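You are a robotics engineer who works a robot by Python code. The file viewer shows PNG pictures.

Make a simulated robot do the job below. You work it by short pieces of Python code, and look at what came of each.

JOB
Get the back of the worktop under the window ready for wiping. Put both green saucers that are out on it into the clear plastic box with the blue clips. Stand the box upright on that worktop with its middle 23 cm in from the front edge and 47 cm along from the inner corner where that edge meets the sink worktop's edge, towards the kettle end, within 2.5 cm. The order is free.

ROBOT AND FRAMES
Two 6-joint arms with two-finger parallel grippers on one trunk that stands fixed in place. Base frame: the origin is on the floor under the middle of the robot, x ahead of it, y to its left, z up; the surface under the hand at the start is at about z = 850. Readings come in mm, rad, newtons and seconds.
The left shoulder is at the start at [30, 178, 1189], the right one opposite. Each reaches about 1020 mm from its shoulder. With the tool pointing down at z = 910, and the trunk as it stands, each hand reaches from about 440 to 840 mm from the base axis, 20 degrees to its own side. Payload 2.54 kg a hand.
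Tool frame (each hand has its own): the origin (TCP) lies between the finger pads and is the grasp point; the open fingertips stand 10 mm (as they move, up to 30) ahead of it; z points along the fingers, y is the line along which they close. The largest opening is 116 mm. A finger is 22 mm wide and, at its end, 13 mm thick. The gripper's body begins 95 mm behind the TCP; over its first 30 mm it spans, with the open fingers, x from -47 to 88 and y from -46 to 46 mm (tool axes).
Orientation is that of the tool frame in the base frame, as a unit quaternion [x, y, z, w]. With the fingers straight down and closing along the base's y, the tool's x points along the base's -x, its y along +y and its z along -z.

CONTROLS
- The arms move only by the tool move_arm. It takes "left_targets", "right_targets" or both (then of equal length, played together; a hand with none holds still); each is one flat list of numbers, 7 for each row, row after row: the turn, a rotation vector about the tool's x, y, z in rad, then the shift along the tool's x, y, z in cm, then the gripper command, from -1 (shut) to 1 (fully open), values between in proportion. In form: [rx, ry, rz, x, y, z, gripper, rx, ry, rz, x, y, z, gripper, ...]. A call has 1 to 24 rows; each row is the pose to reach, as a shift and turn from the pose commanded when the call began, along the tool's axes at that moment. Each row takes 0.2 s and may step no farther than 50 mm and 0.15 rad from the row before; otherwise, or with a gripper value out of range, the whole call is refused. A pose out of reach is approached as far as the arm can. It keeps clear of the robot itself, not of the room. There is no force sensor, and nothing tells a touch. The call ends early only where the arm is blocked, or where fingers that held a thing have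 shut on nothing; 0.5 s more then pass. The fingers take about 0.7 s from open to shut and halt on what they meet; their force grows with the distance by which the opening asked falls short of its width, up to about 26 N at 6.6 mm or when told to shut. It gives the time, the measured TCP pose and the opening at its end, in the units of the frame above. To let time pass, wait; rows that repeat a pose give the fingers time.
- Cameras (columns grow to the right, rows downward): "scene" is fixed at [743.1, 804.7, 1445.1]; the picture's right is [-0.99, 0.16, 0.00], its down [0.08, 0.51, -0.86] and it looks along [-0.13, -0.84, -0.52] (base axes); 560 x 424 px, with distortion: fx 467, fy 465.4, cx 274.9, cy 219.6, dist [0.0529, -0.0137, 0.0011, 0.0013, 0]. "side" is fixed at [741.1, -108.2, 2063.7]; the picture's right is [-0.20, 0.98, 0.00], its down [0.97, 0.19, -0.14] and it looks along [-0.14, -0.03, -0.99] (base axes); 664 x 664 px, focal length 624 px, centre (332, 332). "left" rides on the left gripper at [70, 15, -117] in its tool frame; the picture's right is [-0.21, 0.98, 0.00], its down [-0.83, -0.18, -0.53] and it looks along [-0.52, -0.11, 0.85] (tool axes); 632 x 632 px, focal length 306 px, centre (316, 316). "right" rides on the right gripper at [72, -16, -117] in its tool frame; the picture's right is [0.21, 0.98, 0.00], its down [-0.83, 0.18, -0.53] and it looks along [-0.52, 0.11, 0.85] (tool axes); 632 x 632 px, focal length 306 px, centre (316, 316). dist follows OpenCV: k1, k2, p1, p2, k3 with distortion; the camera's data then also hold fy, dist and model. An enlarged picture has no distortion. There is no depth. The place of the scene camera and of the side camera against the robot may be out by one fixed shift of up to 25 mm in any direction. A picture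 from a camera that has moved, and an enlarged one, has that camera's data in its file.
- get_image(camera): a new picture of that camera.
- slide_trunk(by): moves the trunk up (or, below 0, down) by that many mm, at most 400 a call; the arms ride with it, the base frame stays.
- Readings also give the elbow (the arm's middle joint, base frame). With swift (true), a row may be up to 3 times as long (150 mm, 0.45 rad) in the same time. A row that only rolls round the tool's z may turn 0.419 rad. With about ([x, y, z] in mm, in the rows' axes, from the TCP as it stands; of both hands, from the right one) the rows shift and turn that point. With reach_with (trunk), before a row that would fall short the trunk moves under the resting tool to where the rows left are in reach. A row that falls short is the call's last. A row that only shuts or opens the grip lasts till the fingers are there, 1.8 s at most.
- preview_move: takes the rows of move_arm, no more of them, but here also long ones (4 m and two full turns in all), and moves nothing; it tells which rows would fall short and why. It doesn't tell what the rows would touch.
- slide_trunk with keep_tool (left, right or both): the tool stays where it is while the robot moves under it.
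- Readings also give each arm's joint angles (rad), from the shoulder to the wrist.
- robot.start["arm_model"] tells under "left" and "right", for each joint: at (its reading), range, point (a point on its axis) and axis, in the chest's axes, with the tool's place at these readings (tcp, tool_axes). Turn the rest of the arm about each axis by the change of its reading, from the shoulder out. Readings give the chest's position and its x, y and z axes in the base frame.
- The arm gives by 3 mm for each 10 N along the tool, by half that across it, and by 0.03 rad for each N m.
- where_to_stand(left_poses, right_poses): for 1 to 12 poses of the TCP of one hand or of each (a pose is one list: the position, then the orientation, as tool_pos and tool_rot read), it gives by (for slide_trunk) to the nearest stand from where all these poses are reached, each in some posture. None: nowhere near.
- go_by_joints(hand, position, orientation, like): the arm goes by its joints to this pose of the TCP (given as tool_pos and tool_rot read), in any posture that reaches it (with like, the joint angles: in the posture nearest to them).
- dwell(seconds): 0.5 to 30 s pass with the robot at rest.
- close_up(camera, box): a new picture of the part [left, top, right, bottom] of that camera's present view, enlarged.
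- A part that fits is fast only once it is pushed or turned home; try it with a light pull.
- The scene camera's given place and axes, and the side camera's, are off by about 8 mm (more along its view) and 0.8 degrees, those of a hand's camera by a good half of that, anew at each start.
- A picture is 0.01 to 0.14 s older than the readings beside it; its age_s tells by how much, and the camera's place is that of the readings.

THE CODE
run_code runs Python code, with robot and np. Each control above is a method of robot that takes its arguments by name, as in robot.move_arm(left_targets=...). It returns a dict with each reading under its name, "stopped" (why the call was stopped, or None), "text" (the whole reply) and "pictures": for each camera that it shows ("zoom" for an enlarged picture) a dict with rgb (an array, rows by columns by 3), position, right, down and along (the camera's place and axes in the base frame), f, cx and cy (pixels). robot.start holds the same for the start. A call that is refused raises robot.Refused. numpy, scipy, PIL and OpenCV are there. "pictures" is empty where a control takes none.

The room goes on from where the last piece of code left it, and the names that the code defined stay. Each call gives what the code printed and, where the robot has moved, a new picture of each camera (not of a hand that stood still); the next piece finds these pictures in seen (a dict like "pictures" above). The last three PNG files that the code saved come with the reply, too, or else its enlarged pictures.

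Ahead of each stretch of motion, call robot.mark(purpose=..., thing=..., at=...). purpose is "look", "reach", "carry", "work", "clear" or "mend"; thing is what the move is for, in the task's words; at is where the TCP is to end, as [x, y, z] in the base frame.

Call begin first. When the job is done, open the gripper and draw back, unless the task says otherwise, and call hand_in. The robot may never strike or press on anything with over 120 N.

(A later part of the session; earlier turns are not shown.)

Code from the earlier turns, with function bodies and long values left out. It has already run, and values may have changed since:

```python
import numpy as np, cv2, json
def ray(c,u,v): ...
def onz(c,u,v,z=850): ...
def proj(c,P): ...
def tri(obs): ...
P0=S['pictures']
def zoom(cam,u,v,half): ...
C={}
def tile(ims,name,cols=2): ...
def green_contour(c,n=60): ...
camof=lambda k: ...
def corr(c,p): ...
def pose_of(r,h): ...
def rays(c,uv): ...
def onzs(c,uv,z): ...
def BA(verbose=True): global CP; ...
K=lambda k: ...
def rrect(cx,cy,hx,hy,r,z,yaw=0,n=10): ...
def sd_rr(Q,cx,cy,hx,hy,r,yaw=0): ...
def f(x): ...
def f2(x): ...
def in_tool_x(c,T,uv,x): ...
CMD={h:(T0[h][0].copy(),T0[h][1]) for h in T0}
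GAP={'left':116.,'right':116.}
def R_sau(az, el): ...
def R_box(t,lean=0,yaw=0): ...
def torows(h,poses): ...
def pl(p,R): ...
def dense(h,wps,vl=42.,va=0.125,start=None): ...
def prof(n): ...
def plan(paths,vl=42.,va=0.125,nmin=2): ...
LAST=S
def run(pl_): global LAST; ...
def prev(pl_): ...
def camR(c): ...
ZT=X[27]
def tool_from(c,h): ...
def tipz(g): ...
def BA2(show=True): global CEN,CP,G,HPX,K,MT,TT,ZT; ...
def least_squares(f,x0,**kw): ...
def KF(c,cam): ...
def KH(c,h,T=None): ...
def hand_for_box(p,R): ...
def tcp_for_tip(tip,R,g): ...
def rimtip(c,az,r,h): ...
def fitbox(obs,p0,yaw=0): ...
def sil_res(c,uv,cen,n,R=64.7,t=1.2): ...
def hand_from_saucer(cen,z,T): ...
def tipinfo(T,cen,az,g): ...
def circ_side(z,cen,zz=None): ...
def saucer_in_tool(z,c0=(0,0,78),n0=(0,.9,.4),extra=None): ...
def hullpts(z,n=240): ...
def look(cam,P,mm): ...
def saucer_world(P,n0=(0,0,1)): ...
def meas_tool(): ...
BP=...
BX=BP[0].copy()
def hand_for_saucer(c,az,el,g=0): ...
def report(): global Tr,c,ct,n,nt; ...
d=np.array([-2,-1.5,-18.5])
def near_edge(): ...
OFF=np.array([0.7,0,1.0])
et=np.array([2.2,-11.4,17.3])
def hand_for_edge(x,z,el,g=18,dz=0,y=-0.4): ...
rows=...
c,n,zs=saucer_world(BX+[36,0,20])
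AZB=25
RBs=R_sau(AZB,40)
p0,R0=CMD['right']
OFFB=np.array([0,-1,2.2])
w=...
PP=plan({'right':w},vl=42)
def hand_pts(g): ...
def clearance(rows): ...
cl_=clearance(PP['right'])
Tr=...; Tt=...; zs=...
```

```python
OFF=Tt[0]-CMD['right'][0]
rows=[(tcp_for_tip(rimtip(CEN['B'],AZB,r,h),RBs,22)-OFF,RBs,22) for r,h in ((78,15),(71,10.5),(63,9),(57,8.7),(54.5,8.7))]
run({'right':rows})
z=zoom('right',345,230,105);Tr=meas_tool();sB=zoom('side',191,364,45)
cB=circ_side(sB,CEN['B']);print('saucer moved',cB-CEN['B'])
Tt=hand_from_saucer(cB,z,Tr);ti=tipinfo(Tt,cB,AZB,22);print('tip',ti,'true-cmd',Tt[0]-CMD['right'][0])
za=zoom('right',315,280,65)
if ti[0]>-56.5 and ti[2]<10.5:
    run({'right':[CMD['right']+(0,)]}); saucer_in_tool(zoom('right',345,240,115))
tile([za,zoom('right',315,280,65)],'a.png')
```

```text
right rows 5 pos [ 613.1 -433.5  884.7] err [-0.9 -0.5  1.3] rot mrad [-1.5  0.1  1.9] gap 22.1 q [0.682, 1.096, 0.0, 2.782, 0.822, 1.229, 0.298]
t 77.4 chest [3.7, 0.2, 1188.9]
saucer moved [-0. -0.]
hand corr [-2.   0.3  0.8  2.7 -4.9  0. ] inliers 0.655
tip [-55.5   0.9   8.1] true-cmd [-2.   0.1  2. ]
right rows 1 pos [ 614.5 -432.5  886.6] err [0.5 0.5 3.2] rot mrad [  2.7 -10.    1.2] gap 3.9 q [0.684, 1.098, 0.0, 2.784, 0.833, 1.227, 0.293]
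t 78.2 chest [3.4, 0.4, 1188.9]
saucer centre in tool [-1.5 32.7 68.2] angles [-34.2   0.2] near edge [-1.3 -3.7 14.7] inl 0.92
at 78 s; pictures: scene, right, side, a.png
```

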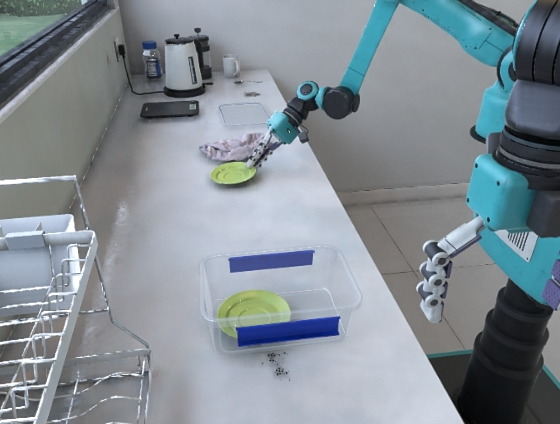

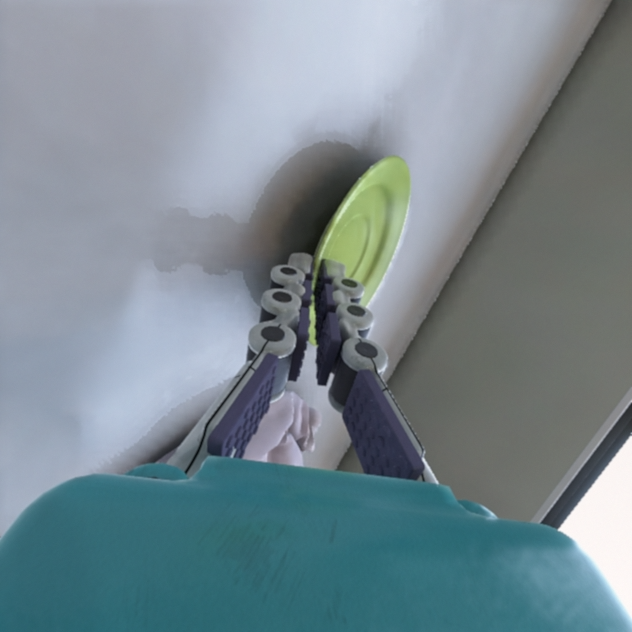

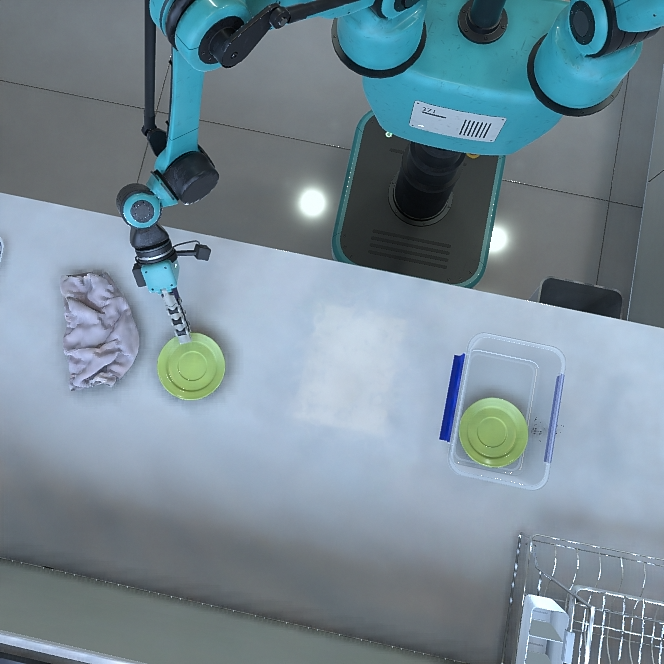

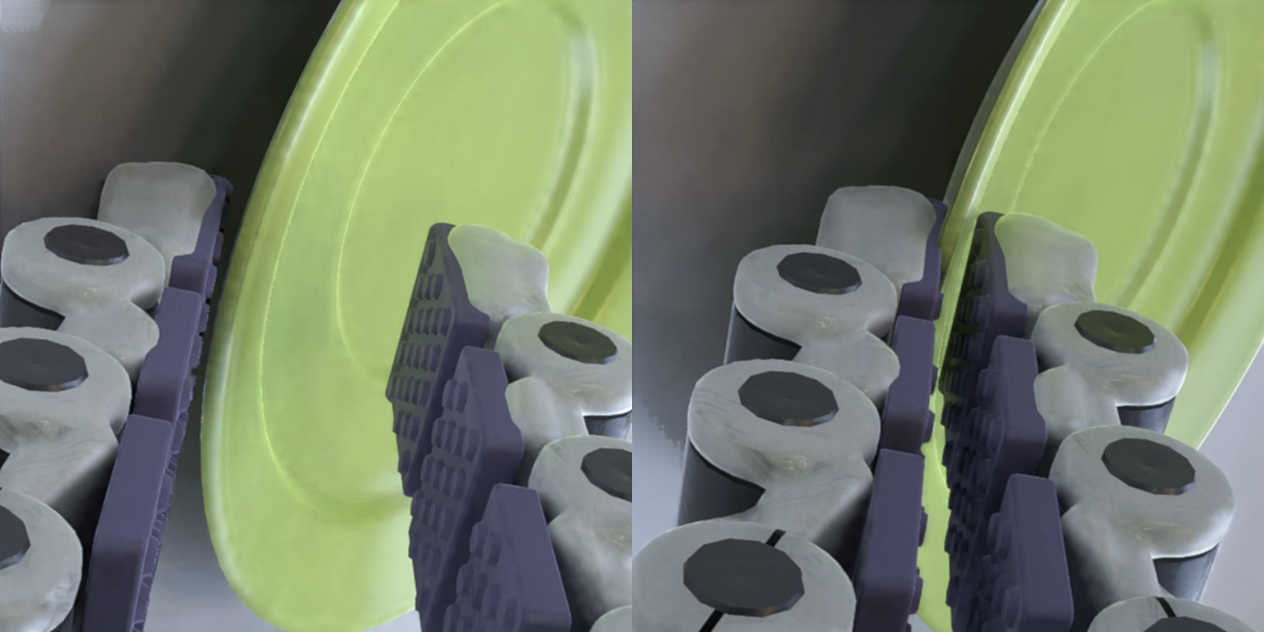

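```python
p0,R0=CMD['right']
robot.mark(purpose='carry',thing='second green saucer',at=[620.,181.,925.])
run({'right':[(p0+[0,y,h],R0,0) for y,h in ((0,6),(1,17),(6,30),(14,42),(20,48))]})
report();ct=Tr[1].inv().apply(c-Tr[0]);nt=Tr[1].inv().apply(n)
```

```text
right rows 5 pos [ 613.5 -413.6  935.1] err [-0.5 -0.6  3.7] rot mrad [-2.7  3.1  3.2] gap 3.6 q [0.653, 0.951, 0.0, 2.733, 0.813, 1.208, 0.321]
t 79.7 chest [3.5, 0.4, 1188.9]
saucer [ 679.1 -383.7  910.2] normal [19.   8.5 97.8] tilt 12.0 inl 0.99
in tool [-1.3 27.2 70.4] 28.04705116547941 rel box [  34.4 -565.4   60.1] true-cmd [-0.1  0.   3.2]
at 80 s; pictures: scene, right, side, a.png
```

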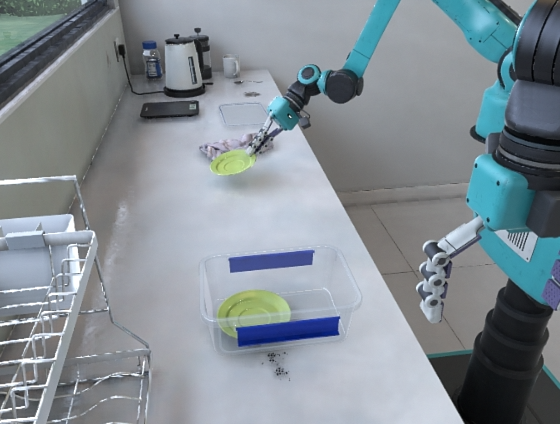

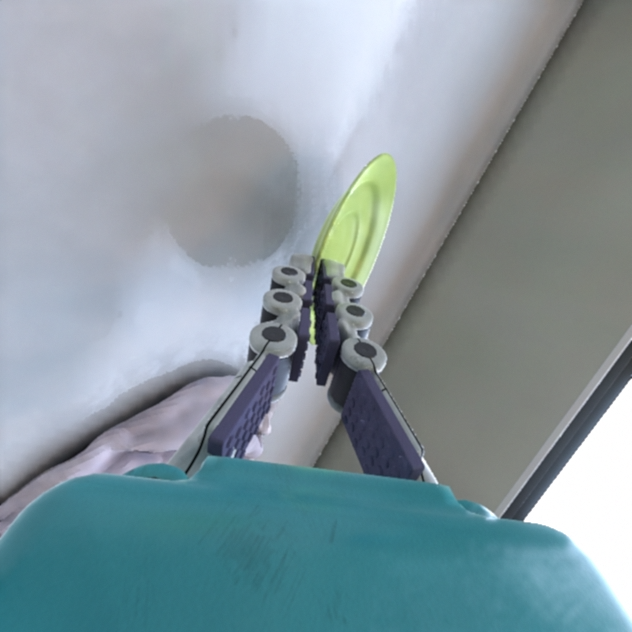

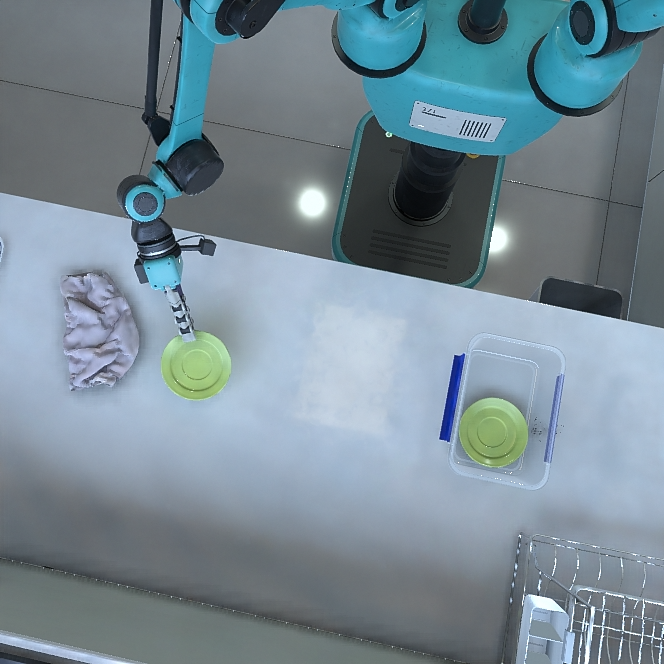

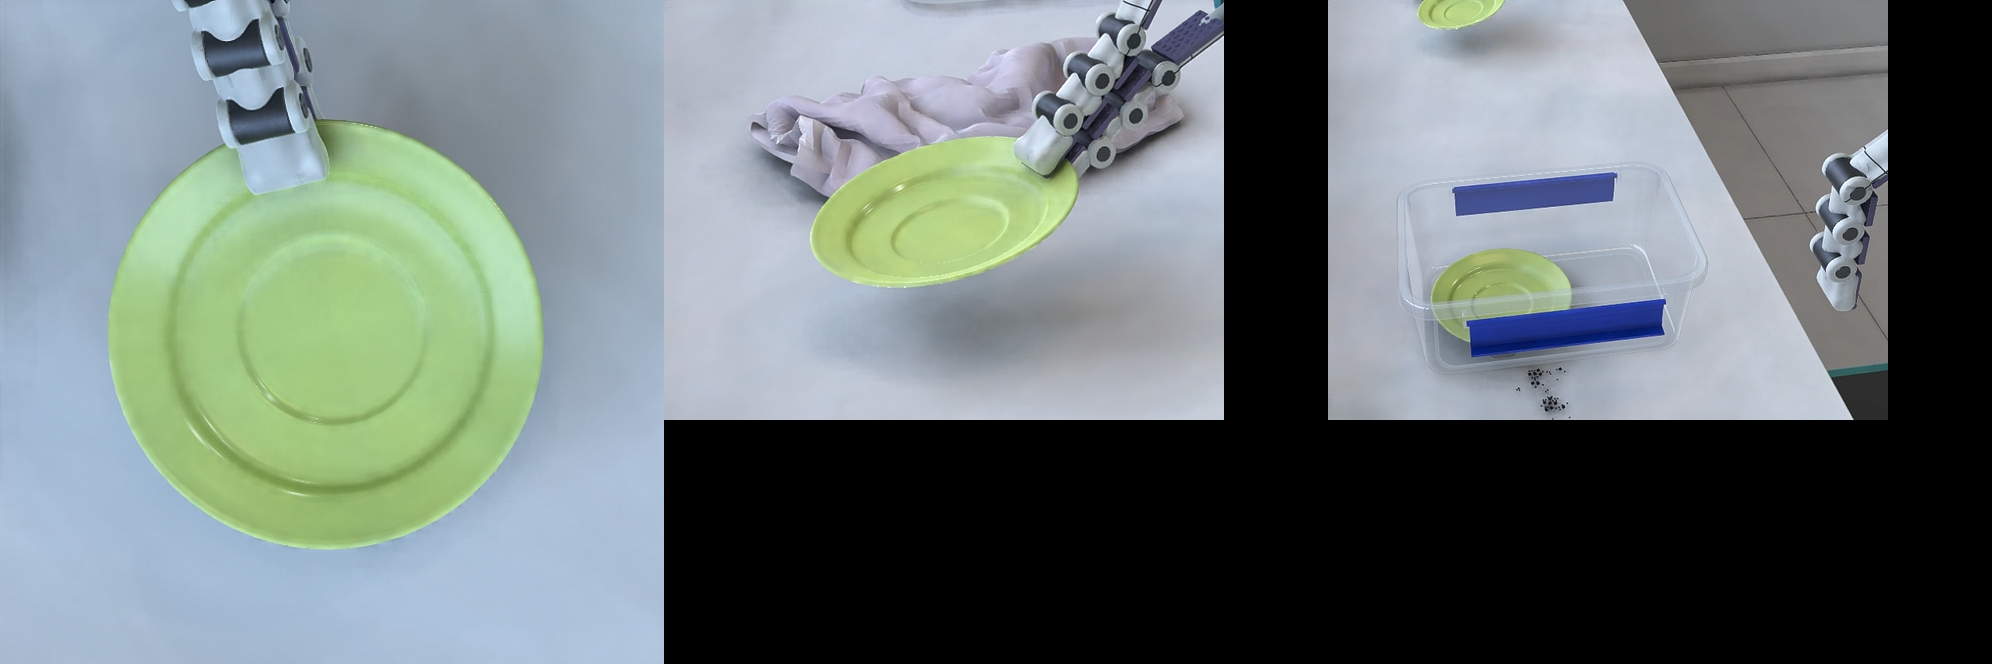

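```python
OFF=np.array([1.5,1,1.5])
w=[hand_for_saucer(*a) for a in [([678,-200,975],17,42),([678,55,1022],4,45.5),([BX[0]+38,BX[1],1008],0,47),([BX[0]+42,BX[1],955],0,47),([BX[0]+43,BX[1],914],0,47)]]
p=plan({'right':w},vl=35,va=0.11);txt=prev(p);print(len(p['right']),txt,clearance(p['right']))
if 'every row' in txt and len(p['right'])<=24:
    ref=zoom('right',355,230,90)
    run(p);Tr=meas_tool();print('predicted',Tr[0]+Tr[1].apply(ct)-BX,'true-cmd',Tr[0]-CMD['right'][0])
    def circle(c,n,r=64.7):
        a=np.cross(n,[0,1,0.]);a/=np.linalg.norm(a);b=np.cross(n,a);t=np.linspace(0,2*np.pi,49)[:,None];return c+r*(np.cos(t)*a+np.sin(t)*b)
    def overlay(c,n):
        out=[]
        for k in ('side','scene'):
            z=look(k,c,95);im=z['rgb'].copy();C[k+'_ov']=z
            for q in proj(KF(z,k),circle(c,n)): cv2.circle(im,(int(round(q[0])),int(round(q[1]))),1,(255,0,0),-1)
            out.append(im)
        tile(out,'a.png')
    overlay(Tr[0]+Tr[1].apply(ct),Tr[1].apply(nt));tile([ref,zoom('right',355,230,90)],'b.png')
```

```text
22 every row is in reach [441, 414, 384, 356, 329, 299, 267, 238, 210, 187, 161, 134, 110, 91, 80, 78, 77, 83, 80, 67, 52, 40]
right rows 22 pos [617.2 183.6 946.1] err [-1.1  1.7  0.7] rot mrad [ 3.9 -7.1  1.6] gap 3.6 q [-0.712, 0.913, 0.0, 2.592, -0.55, 1.019, 2.442]
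t 84.9 chest [2.5, 2.6, 1187.1]
predicted [41.3  0.9 62.7] true-cmd [-0.4  1.7 -0.2]
at 86 s; pictures: scene, right, side, a.png, b.png
```

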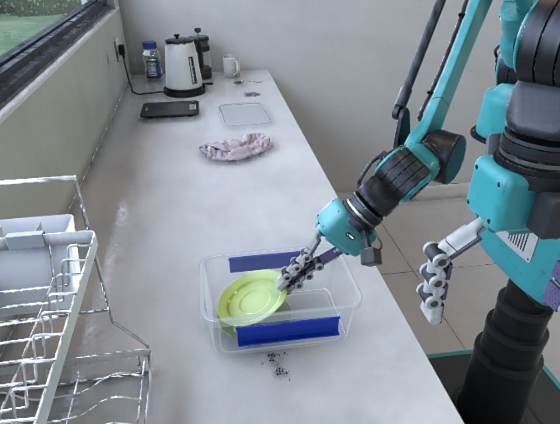

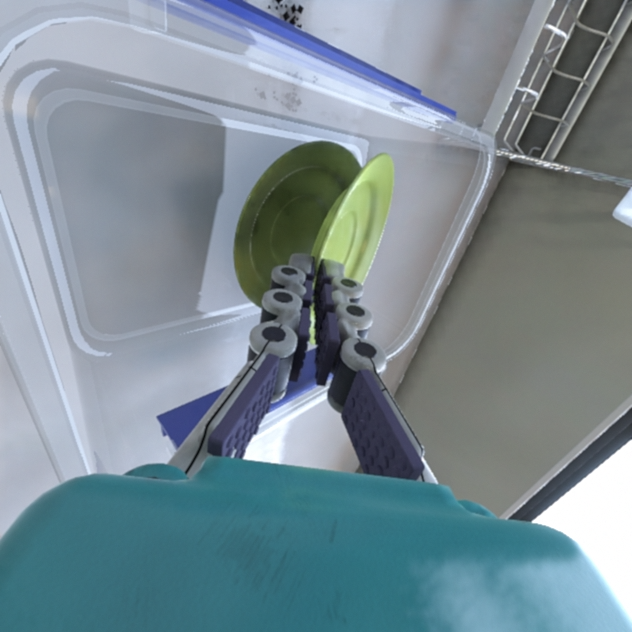

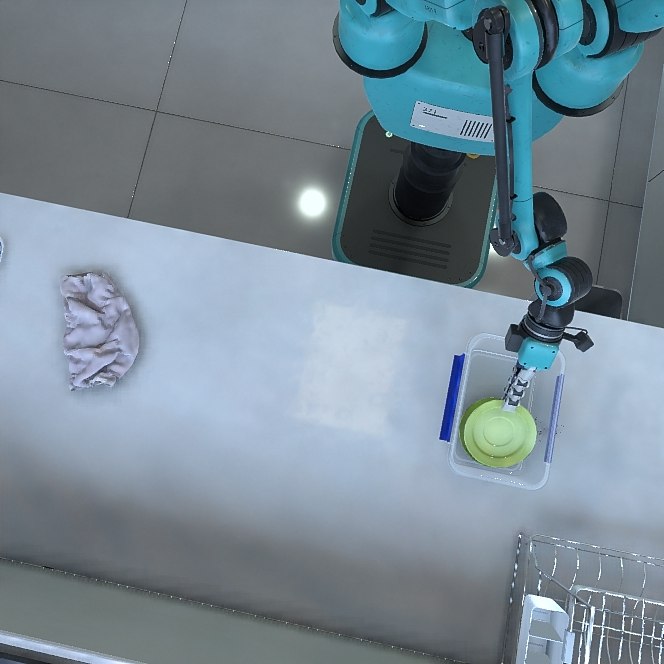

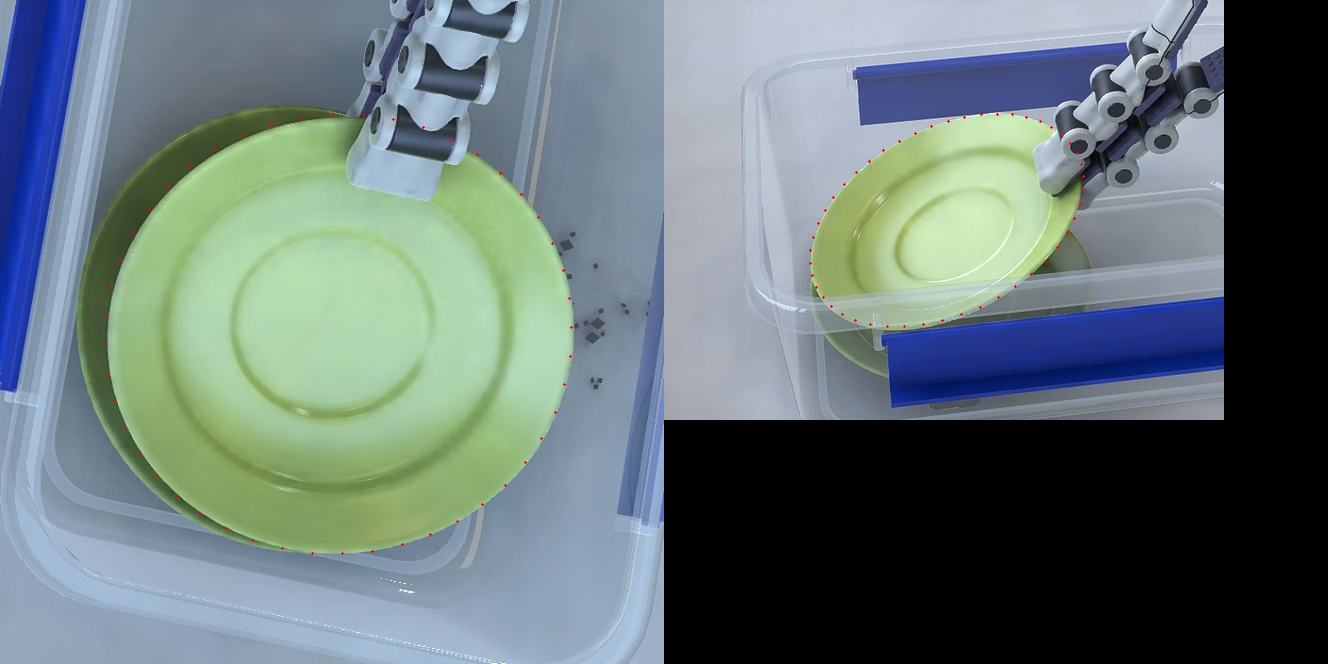

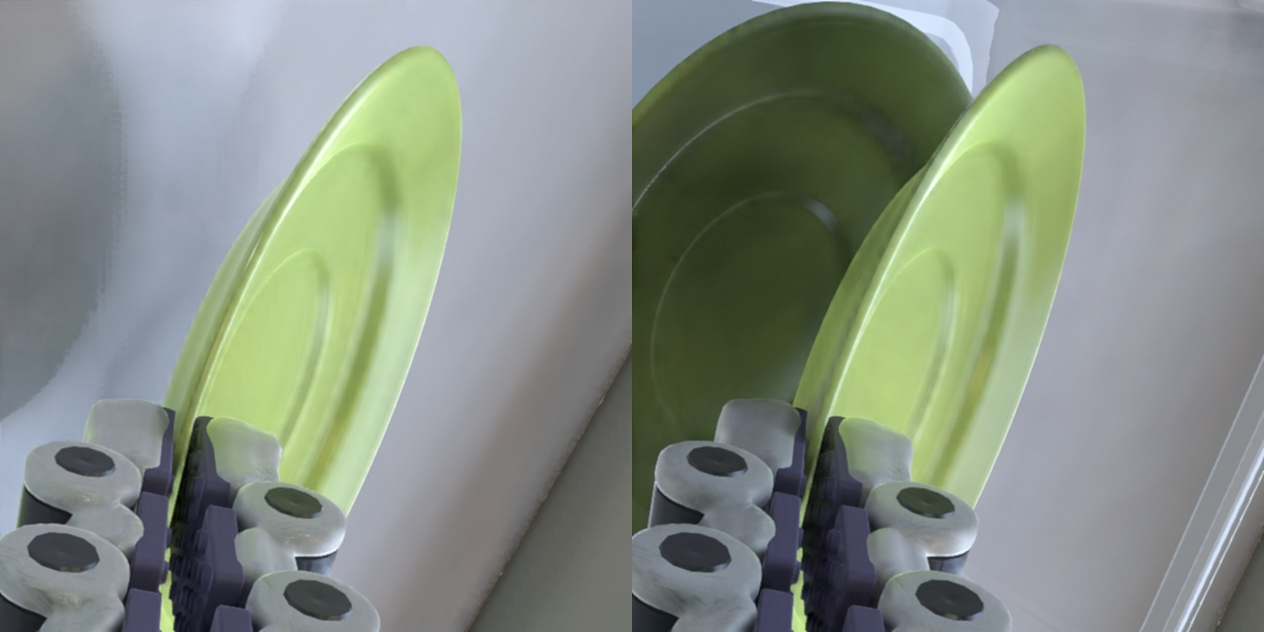

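```python
p0,R0=CMD['right'];d=np.array([0.8,-1.3,-17.8])
rows=[(p0+d*u,R0,0) for u in (.3,.65,.9,1)];rows+=[(p0+d,R0,17)]
run({'right':rows});Tr=meas_tool()
e=Tr[0]+Tr[1].apply([-1.3,-10.9,17.3]);print('edge guess',e-BX,'true-cmd',Tr[0]-CMD['right'][0])
tau=np.arcsin((e[2]-BX[2]-23)/129);nn_=np.array([np.sin(tau),0,np.cos(tau)]);cc0=e+64.7*np.array([np.cos(tau),0,-np.sin(tau)]);print(cc0-BX,np.degrees(tau))
overlay(cc0,nn_);tile([zoom('right',335,240,110)],'b.png',1)
```

```text
right rows 5 pos [619.2 181.4 928.4] err [0.1 0.8 0.8] rot mrad [-5.8 -2.6 -0.8] gap 16.8 q [-0.71, 0.955, 0.0, 2.62, -0.555, 1.028, 2.438]
t 87.5 chest [2.6, 2.7, 1187.1]
edge guess [-21.9  -1.4  58.7] true-cmd [-0.2  1.   1.2]
[40.3 -1.4 40.8] 16.070687233174436
at 88 s; pictures: scene, right, side, a.png, b.png
```

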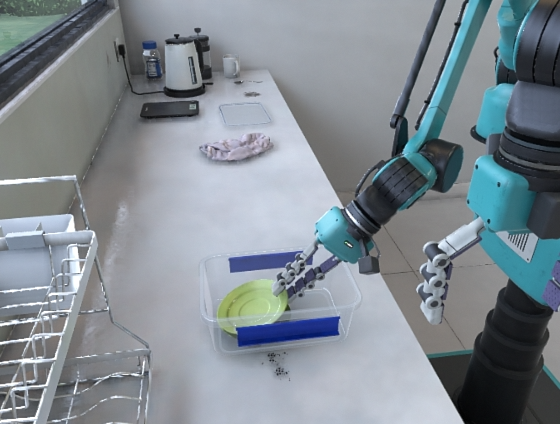

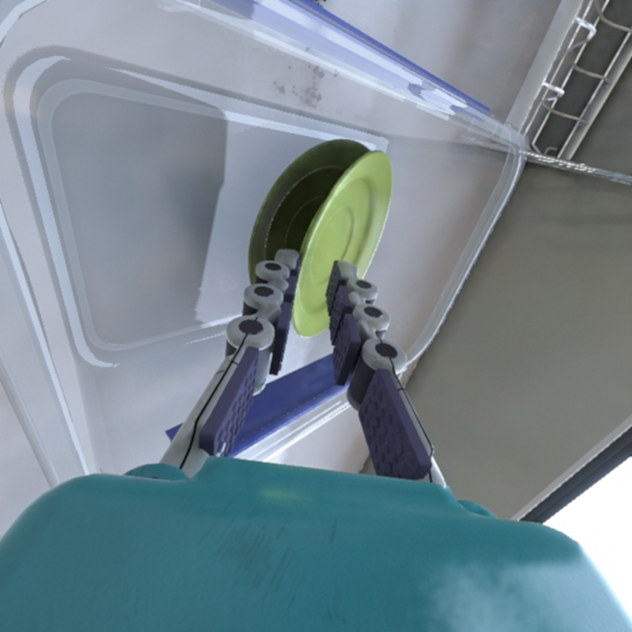

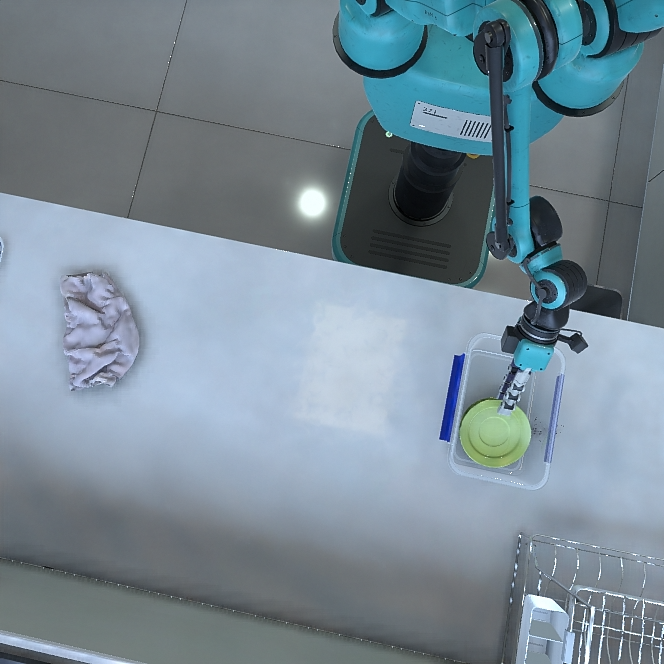

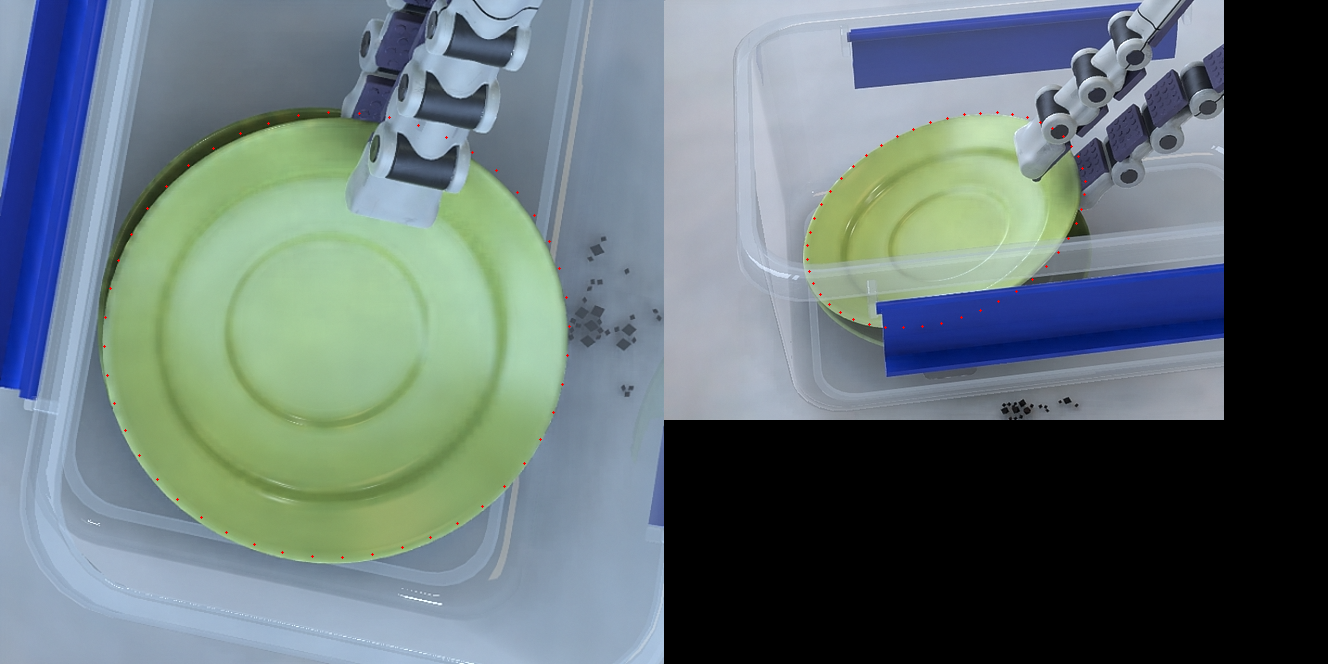

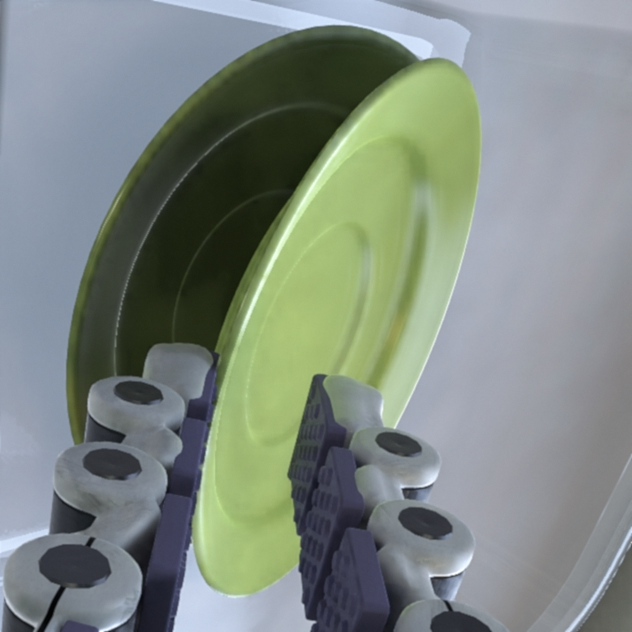

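```python
OFF=np.array([-0.3,0.7,1.1]);et=np.array([-1.3,-10.9,0])
rows=[hand_for_edge(x,z,el,17,ze,-1.3) for x,z,el,ze in [(-21.4,55,48.3,18.8),(-22.7,49.5,51,19.3),(-23.9,43,54,20.2),(-24.7,37,57,21.8),(-25.1,32,59,23.7),(-25.3,28.2,60,25.8)]]
R60=R_sau(0,60.5)
rows+=[(tcp_for_tip(BX+[x,0,z],R60,17)-OFF,R60,17) for x,z in ((-24,25.3),(-28,24.8),(-30,24.8))]
print(clearance(rows));run({'right':rows})
overlay(BX+[39.2,0,24.5],np.array([0,0,1.]));tile([zoom('right',370,260,125)],'b.png',1)
```

```text
[22, 22, 21, 21, 21, 21, 20, 20, 20]
right rows 9 pos [608.1 180.2 905.9] err [ 0.  -0.7  2.6] rot mrad [-3.4 -7.3 -3.8] gap 16.8 q [-0.667, 0.969, 0.0, 2.539, -0.346, 1.168, 2.309]
t 89.8 chest [2.6, 2.7, 1187.1]
at 90 s; pictures: scene, right, side, a.png, b.png
```

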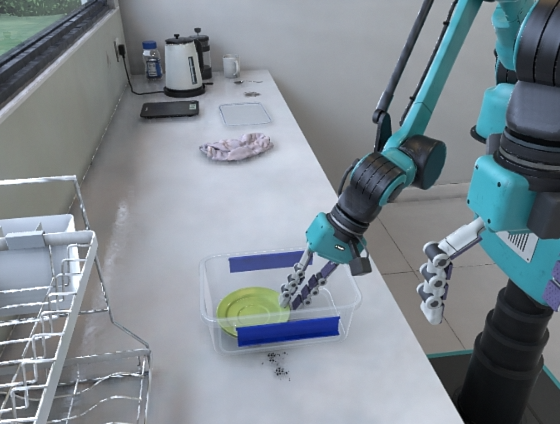

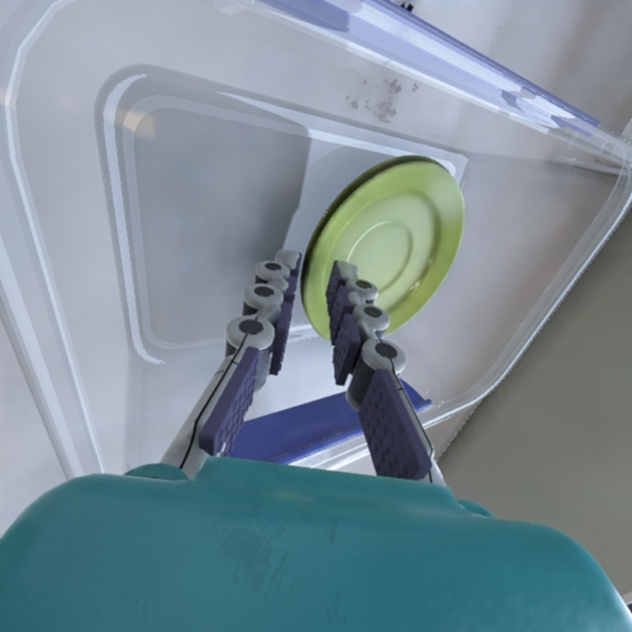

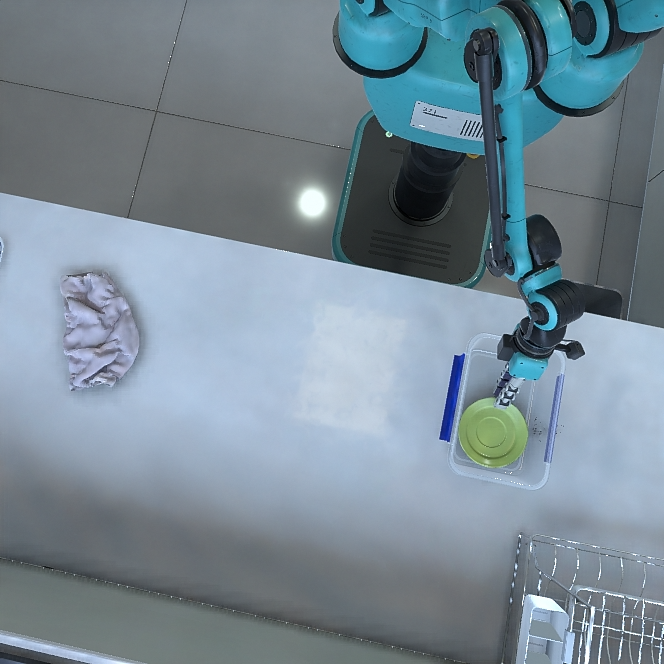

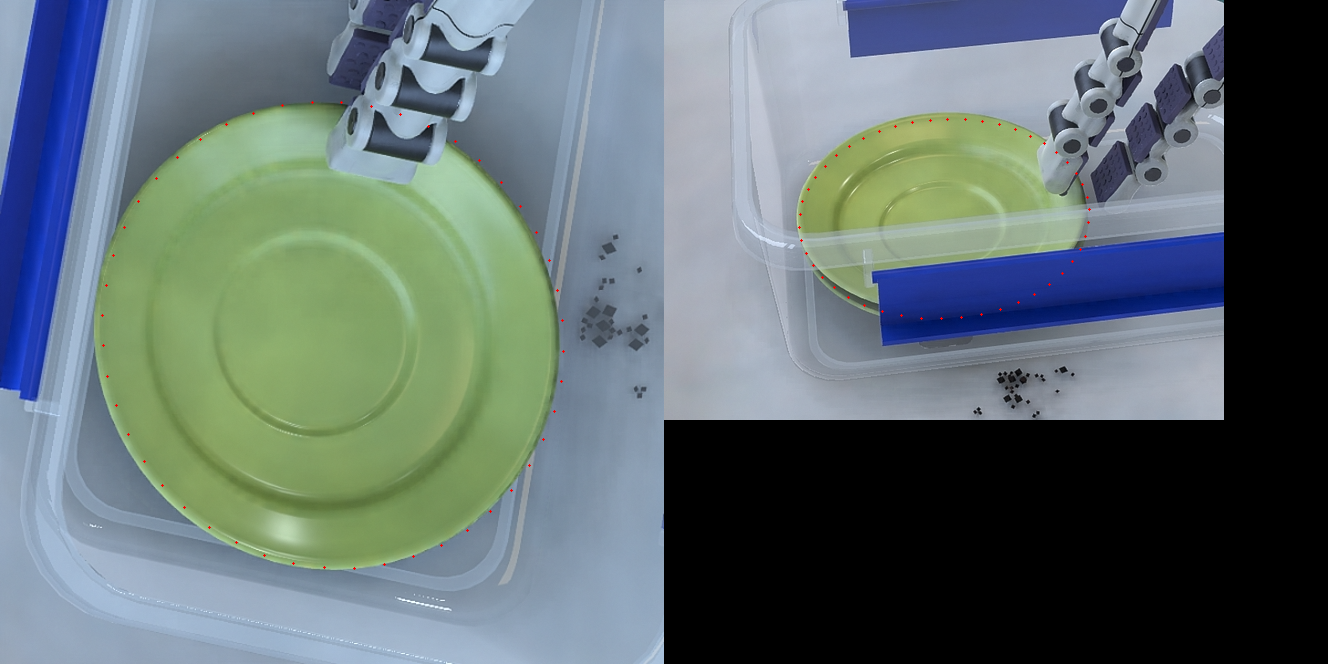

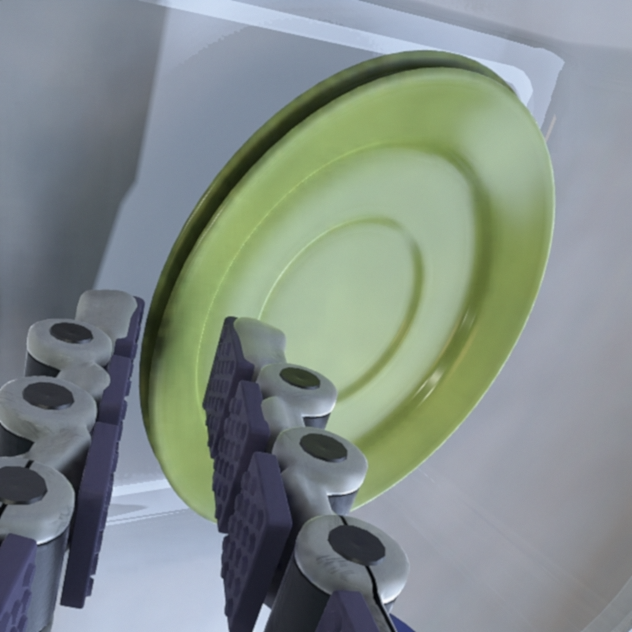

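```python
p0,R0=CMD['right']
w=[(p0+R0.apply([0,1,-30]),R0,17),(p0+R0.apply([0,12,-115]),R0,20),(np.array([510,30,1100.]),R_sau(0,64),116)]
p=plan({'right':w},vl=40);txt=prev(p);cl_=clearance(p['right']);print(txt,cl_)
if 'every row' in txt and min(cl_)>8:
    robot.mark(purpose='clear',thing='clear plastic box with both green saucers',at=[510.,30.,1100.])
    run(p)
    zs=zoom('side',510,408,100);zc=zoom('scene',282,305,105)
    def blue(z):
        im=z['rgb'].astype(int);m=(im[...,2]-im[...,1]>60);ys,xs=np.nonzero(m);return np.array([xs.mean(),ys.mean(),m.sum()])
    print(blue(zs),blue(C['side_b8']),blue(zc),blue(C['scene_b8']))
    cor=onz(KH(C['left_cor9'],'left'),298,319,ZT);print('corner',cor,'box',BX,'in from edge',BX[0]-G[1],'along',cor[1]-BX[1])
    tile([zs,zc],'a.png');tile([P0['scene'],robot.get_image(camera='scene')['pictures']['scene']],'b.png')
```

```text
every row is in reach [23, 26, 31, 41, 48, 65, 83, 99, 115, 128]
right rows 10 pos [ 508.2   30.6 1101.2] err [-1.8  0.6  1.2] rot mrad [-4.8 -7.3  1.8] gap 115.5 q [-0.515, 0.208, 0.0, 2.278, -0.244, 1.175, 2.133]
t 92.5 chest [3.3, 2.4, 1188.0]
[  141.8   298.3 10532. ] [  171.7   305.3 11679. ] [  282.7   224.4 10662. ] [  280.5   217.2 11591. ]
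corner [414.7 666.6 850.2] box [644.7 181.6 850. ] in from edge 227.4534256718607 along 484.97109723757876
at 93 s; pictures: scene, right, side, a.png, b.png
```

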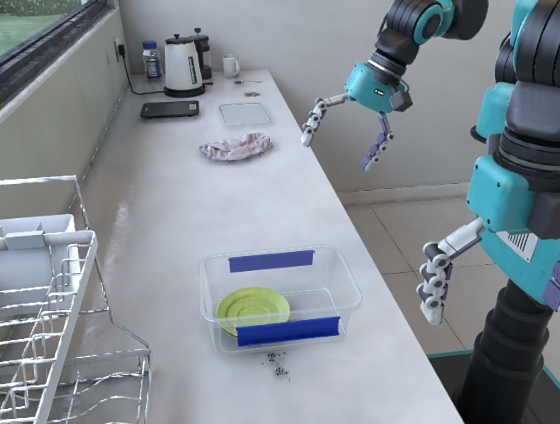

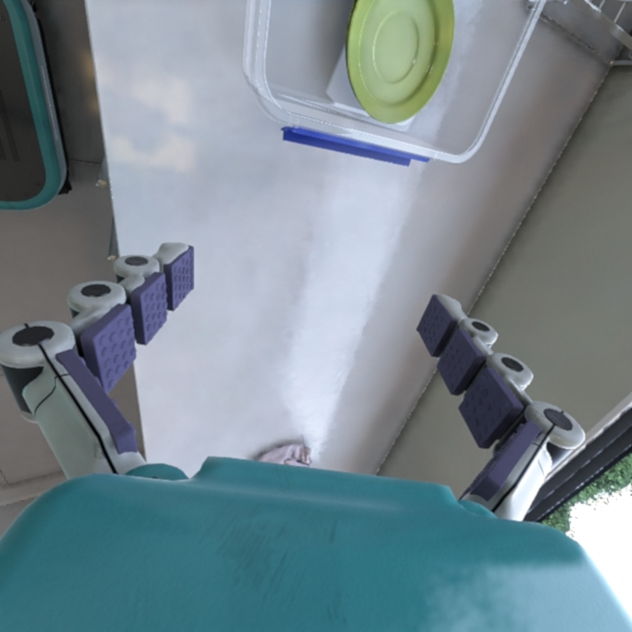

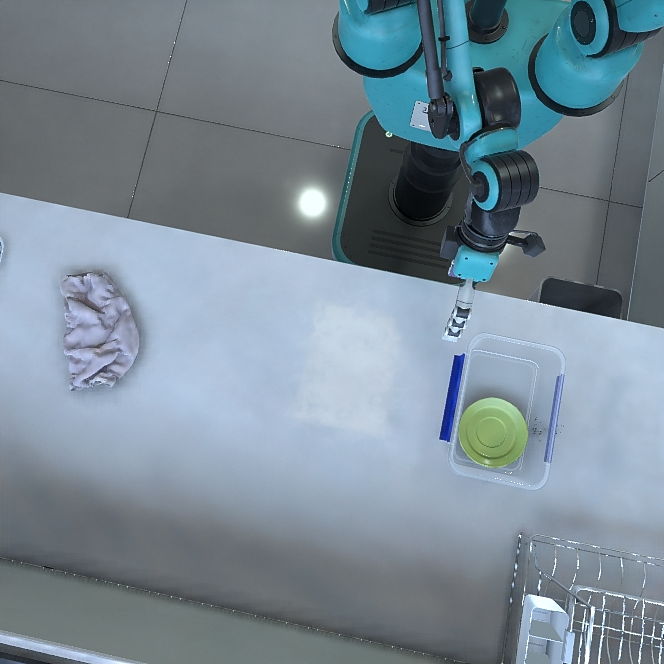

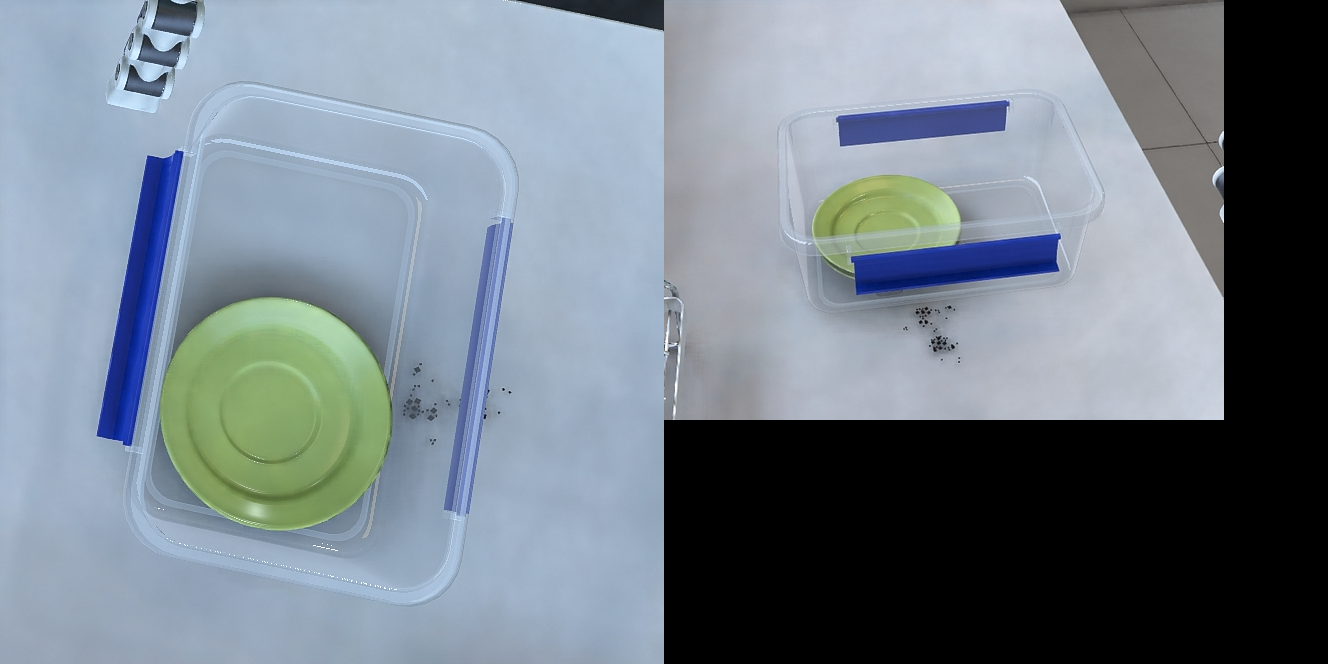

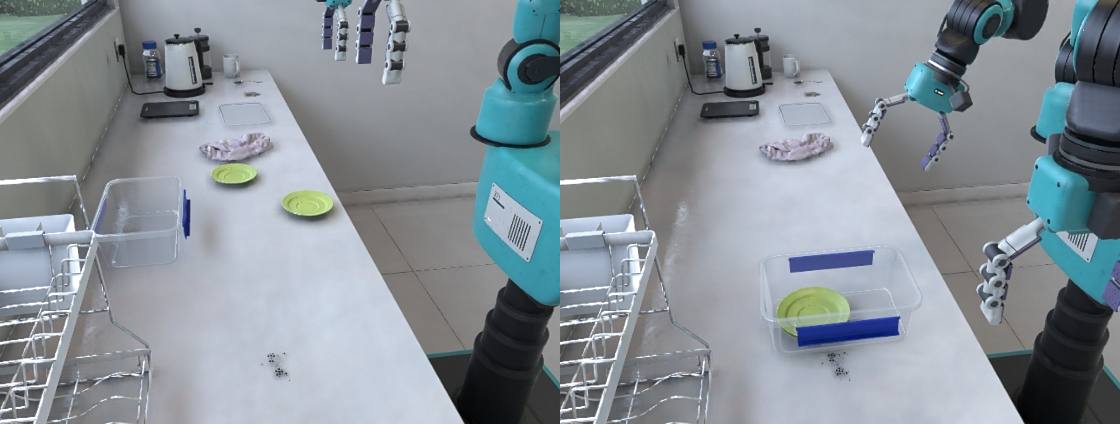

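Request:
hand_in()

```text
Handed in.
```

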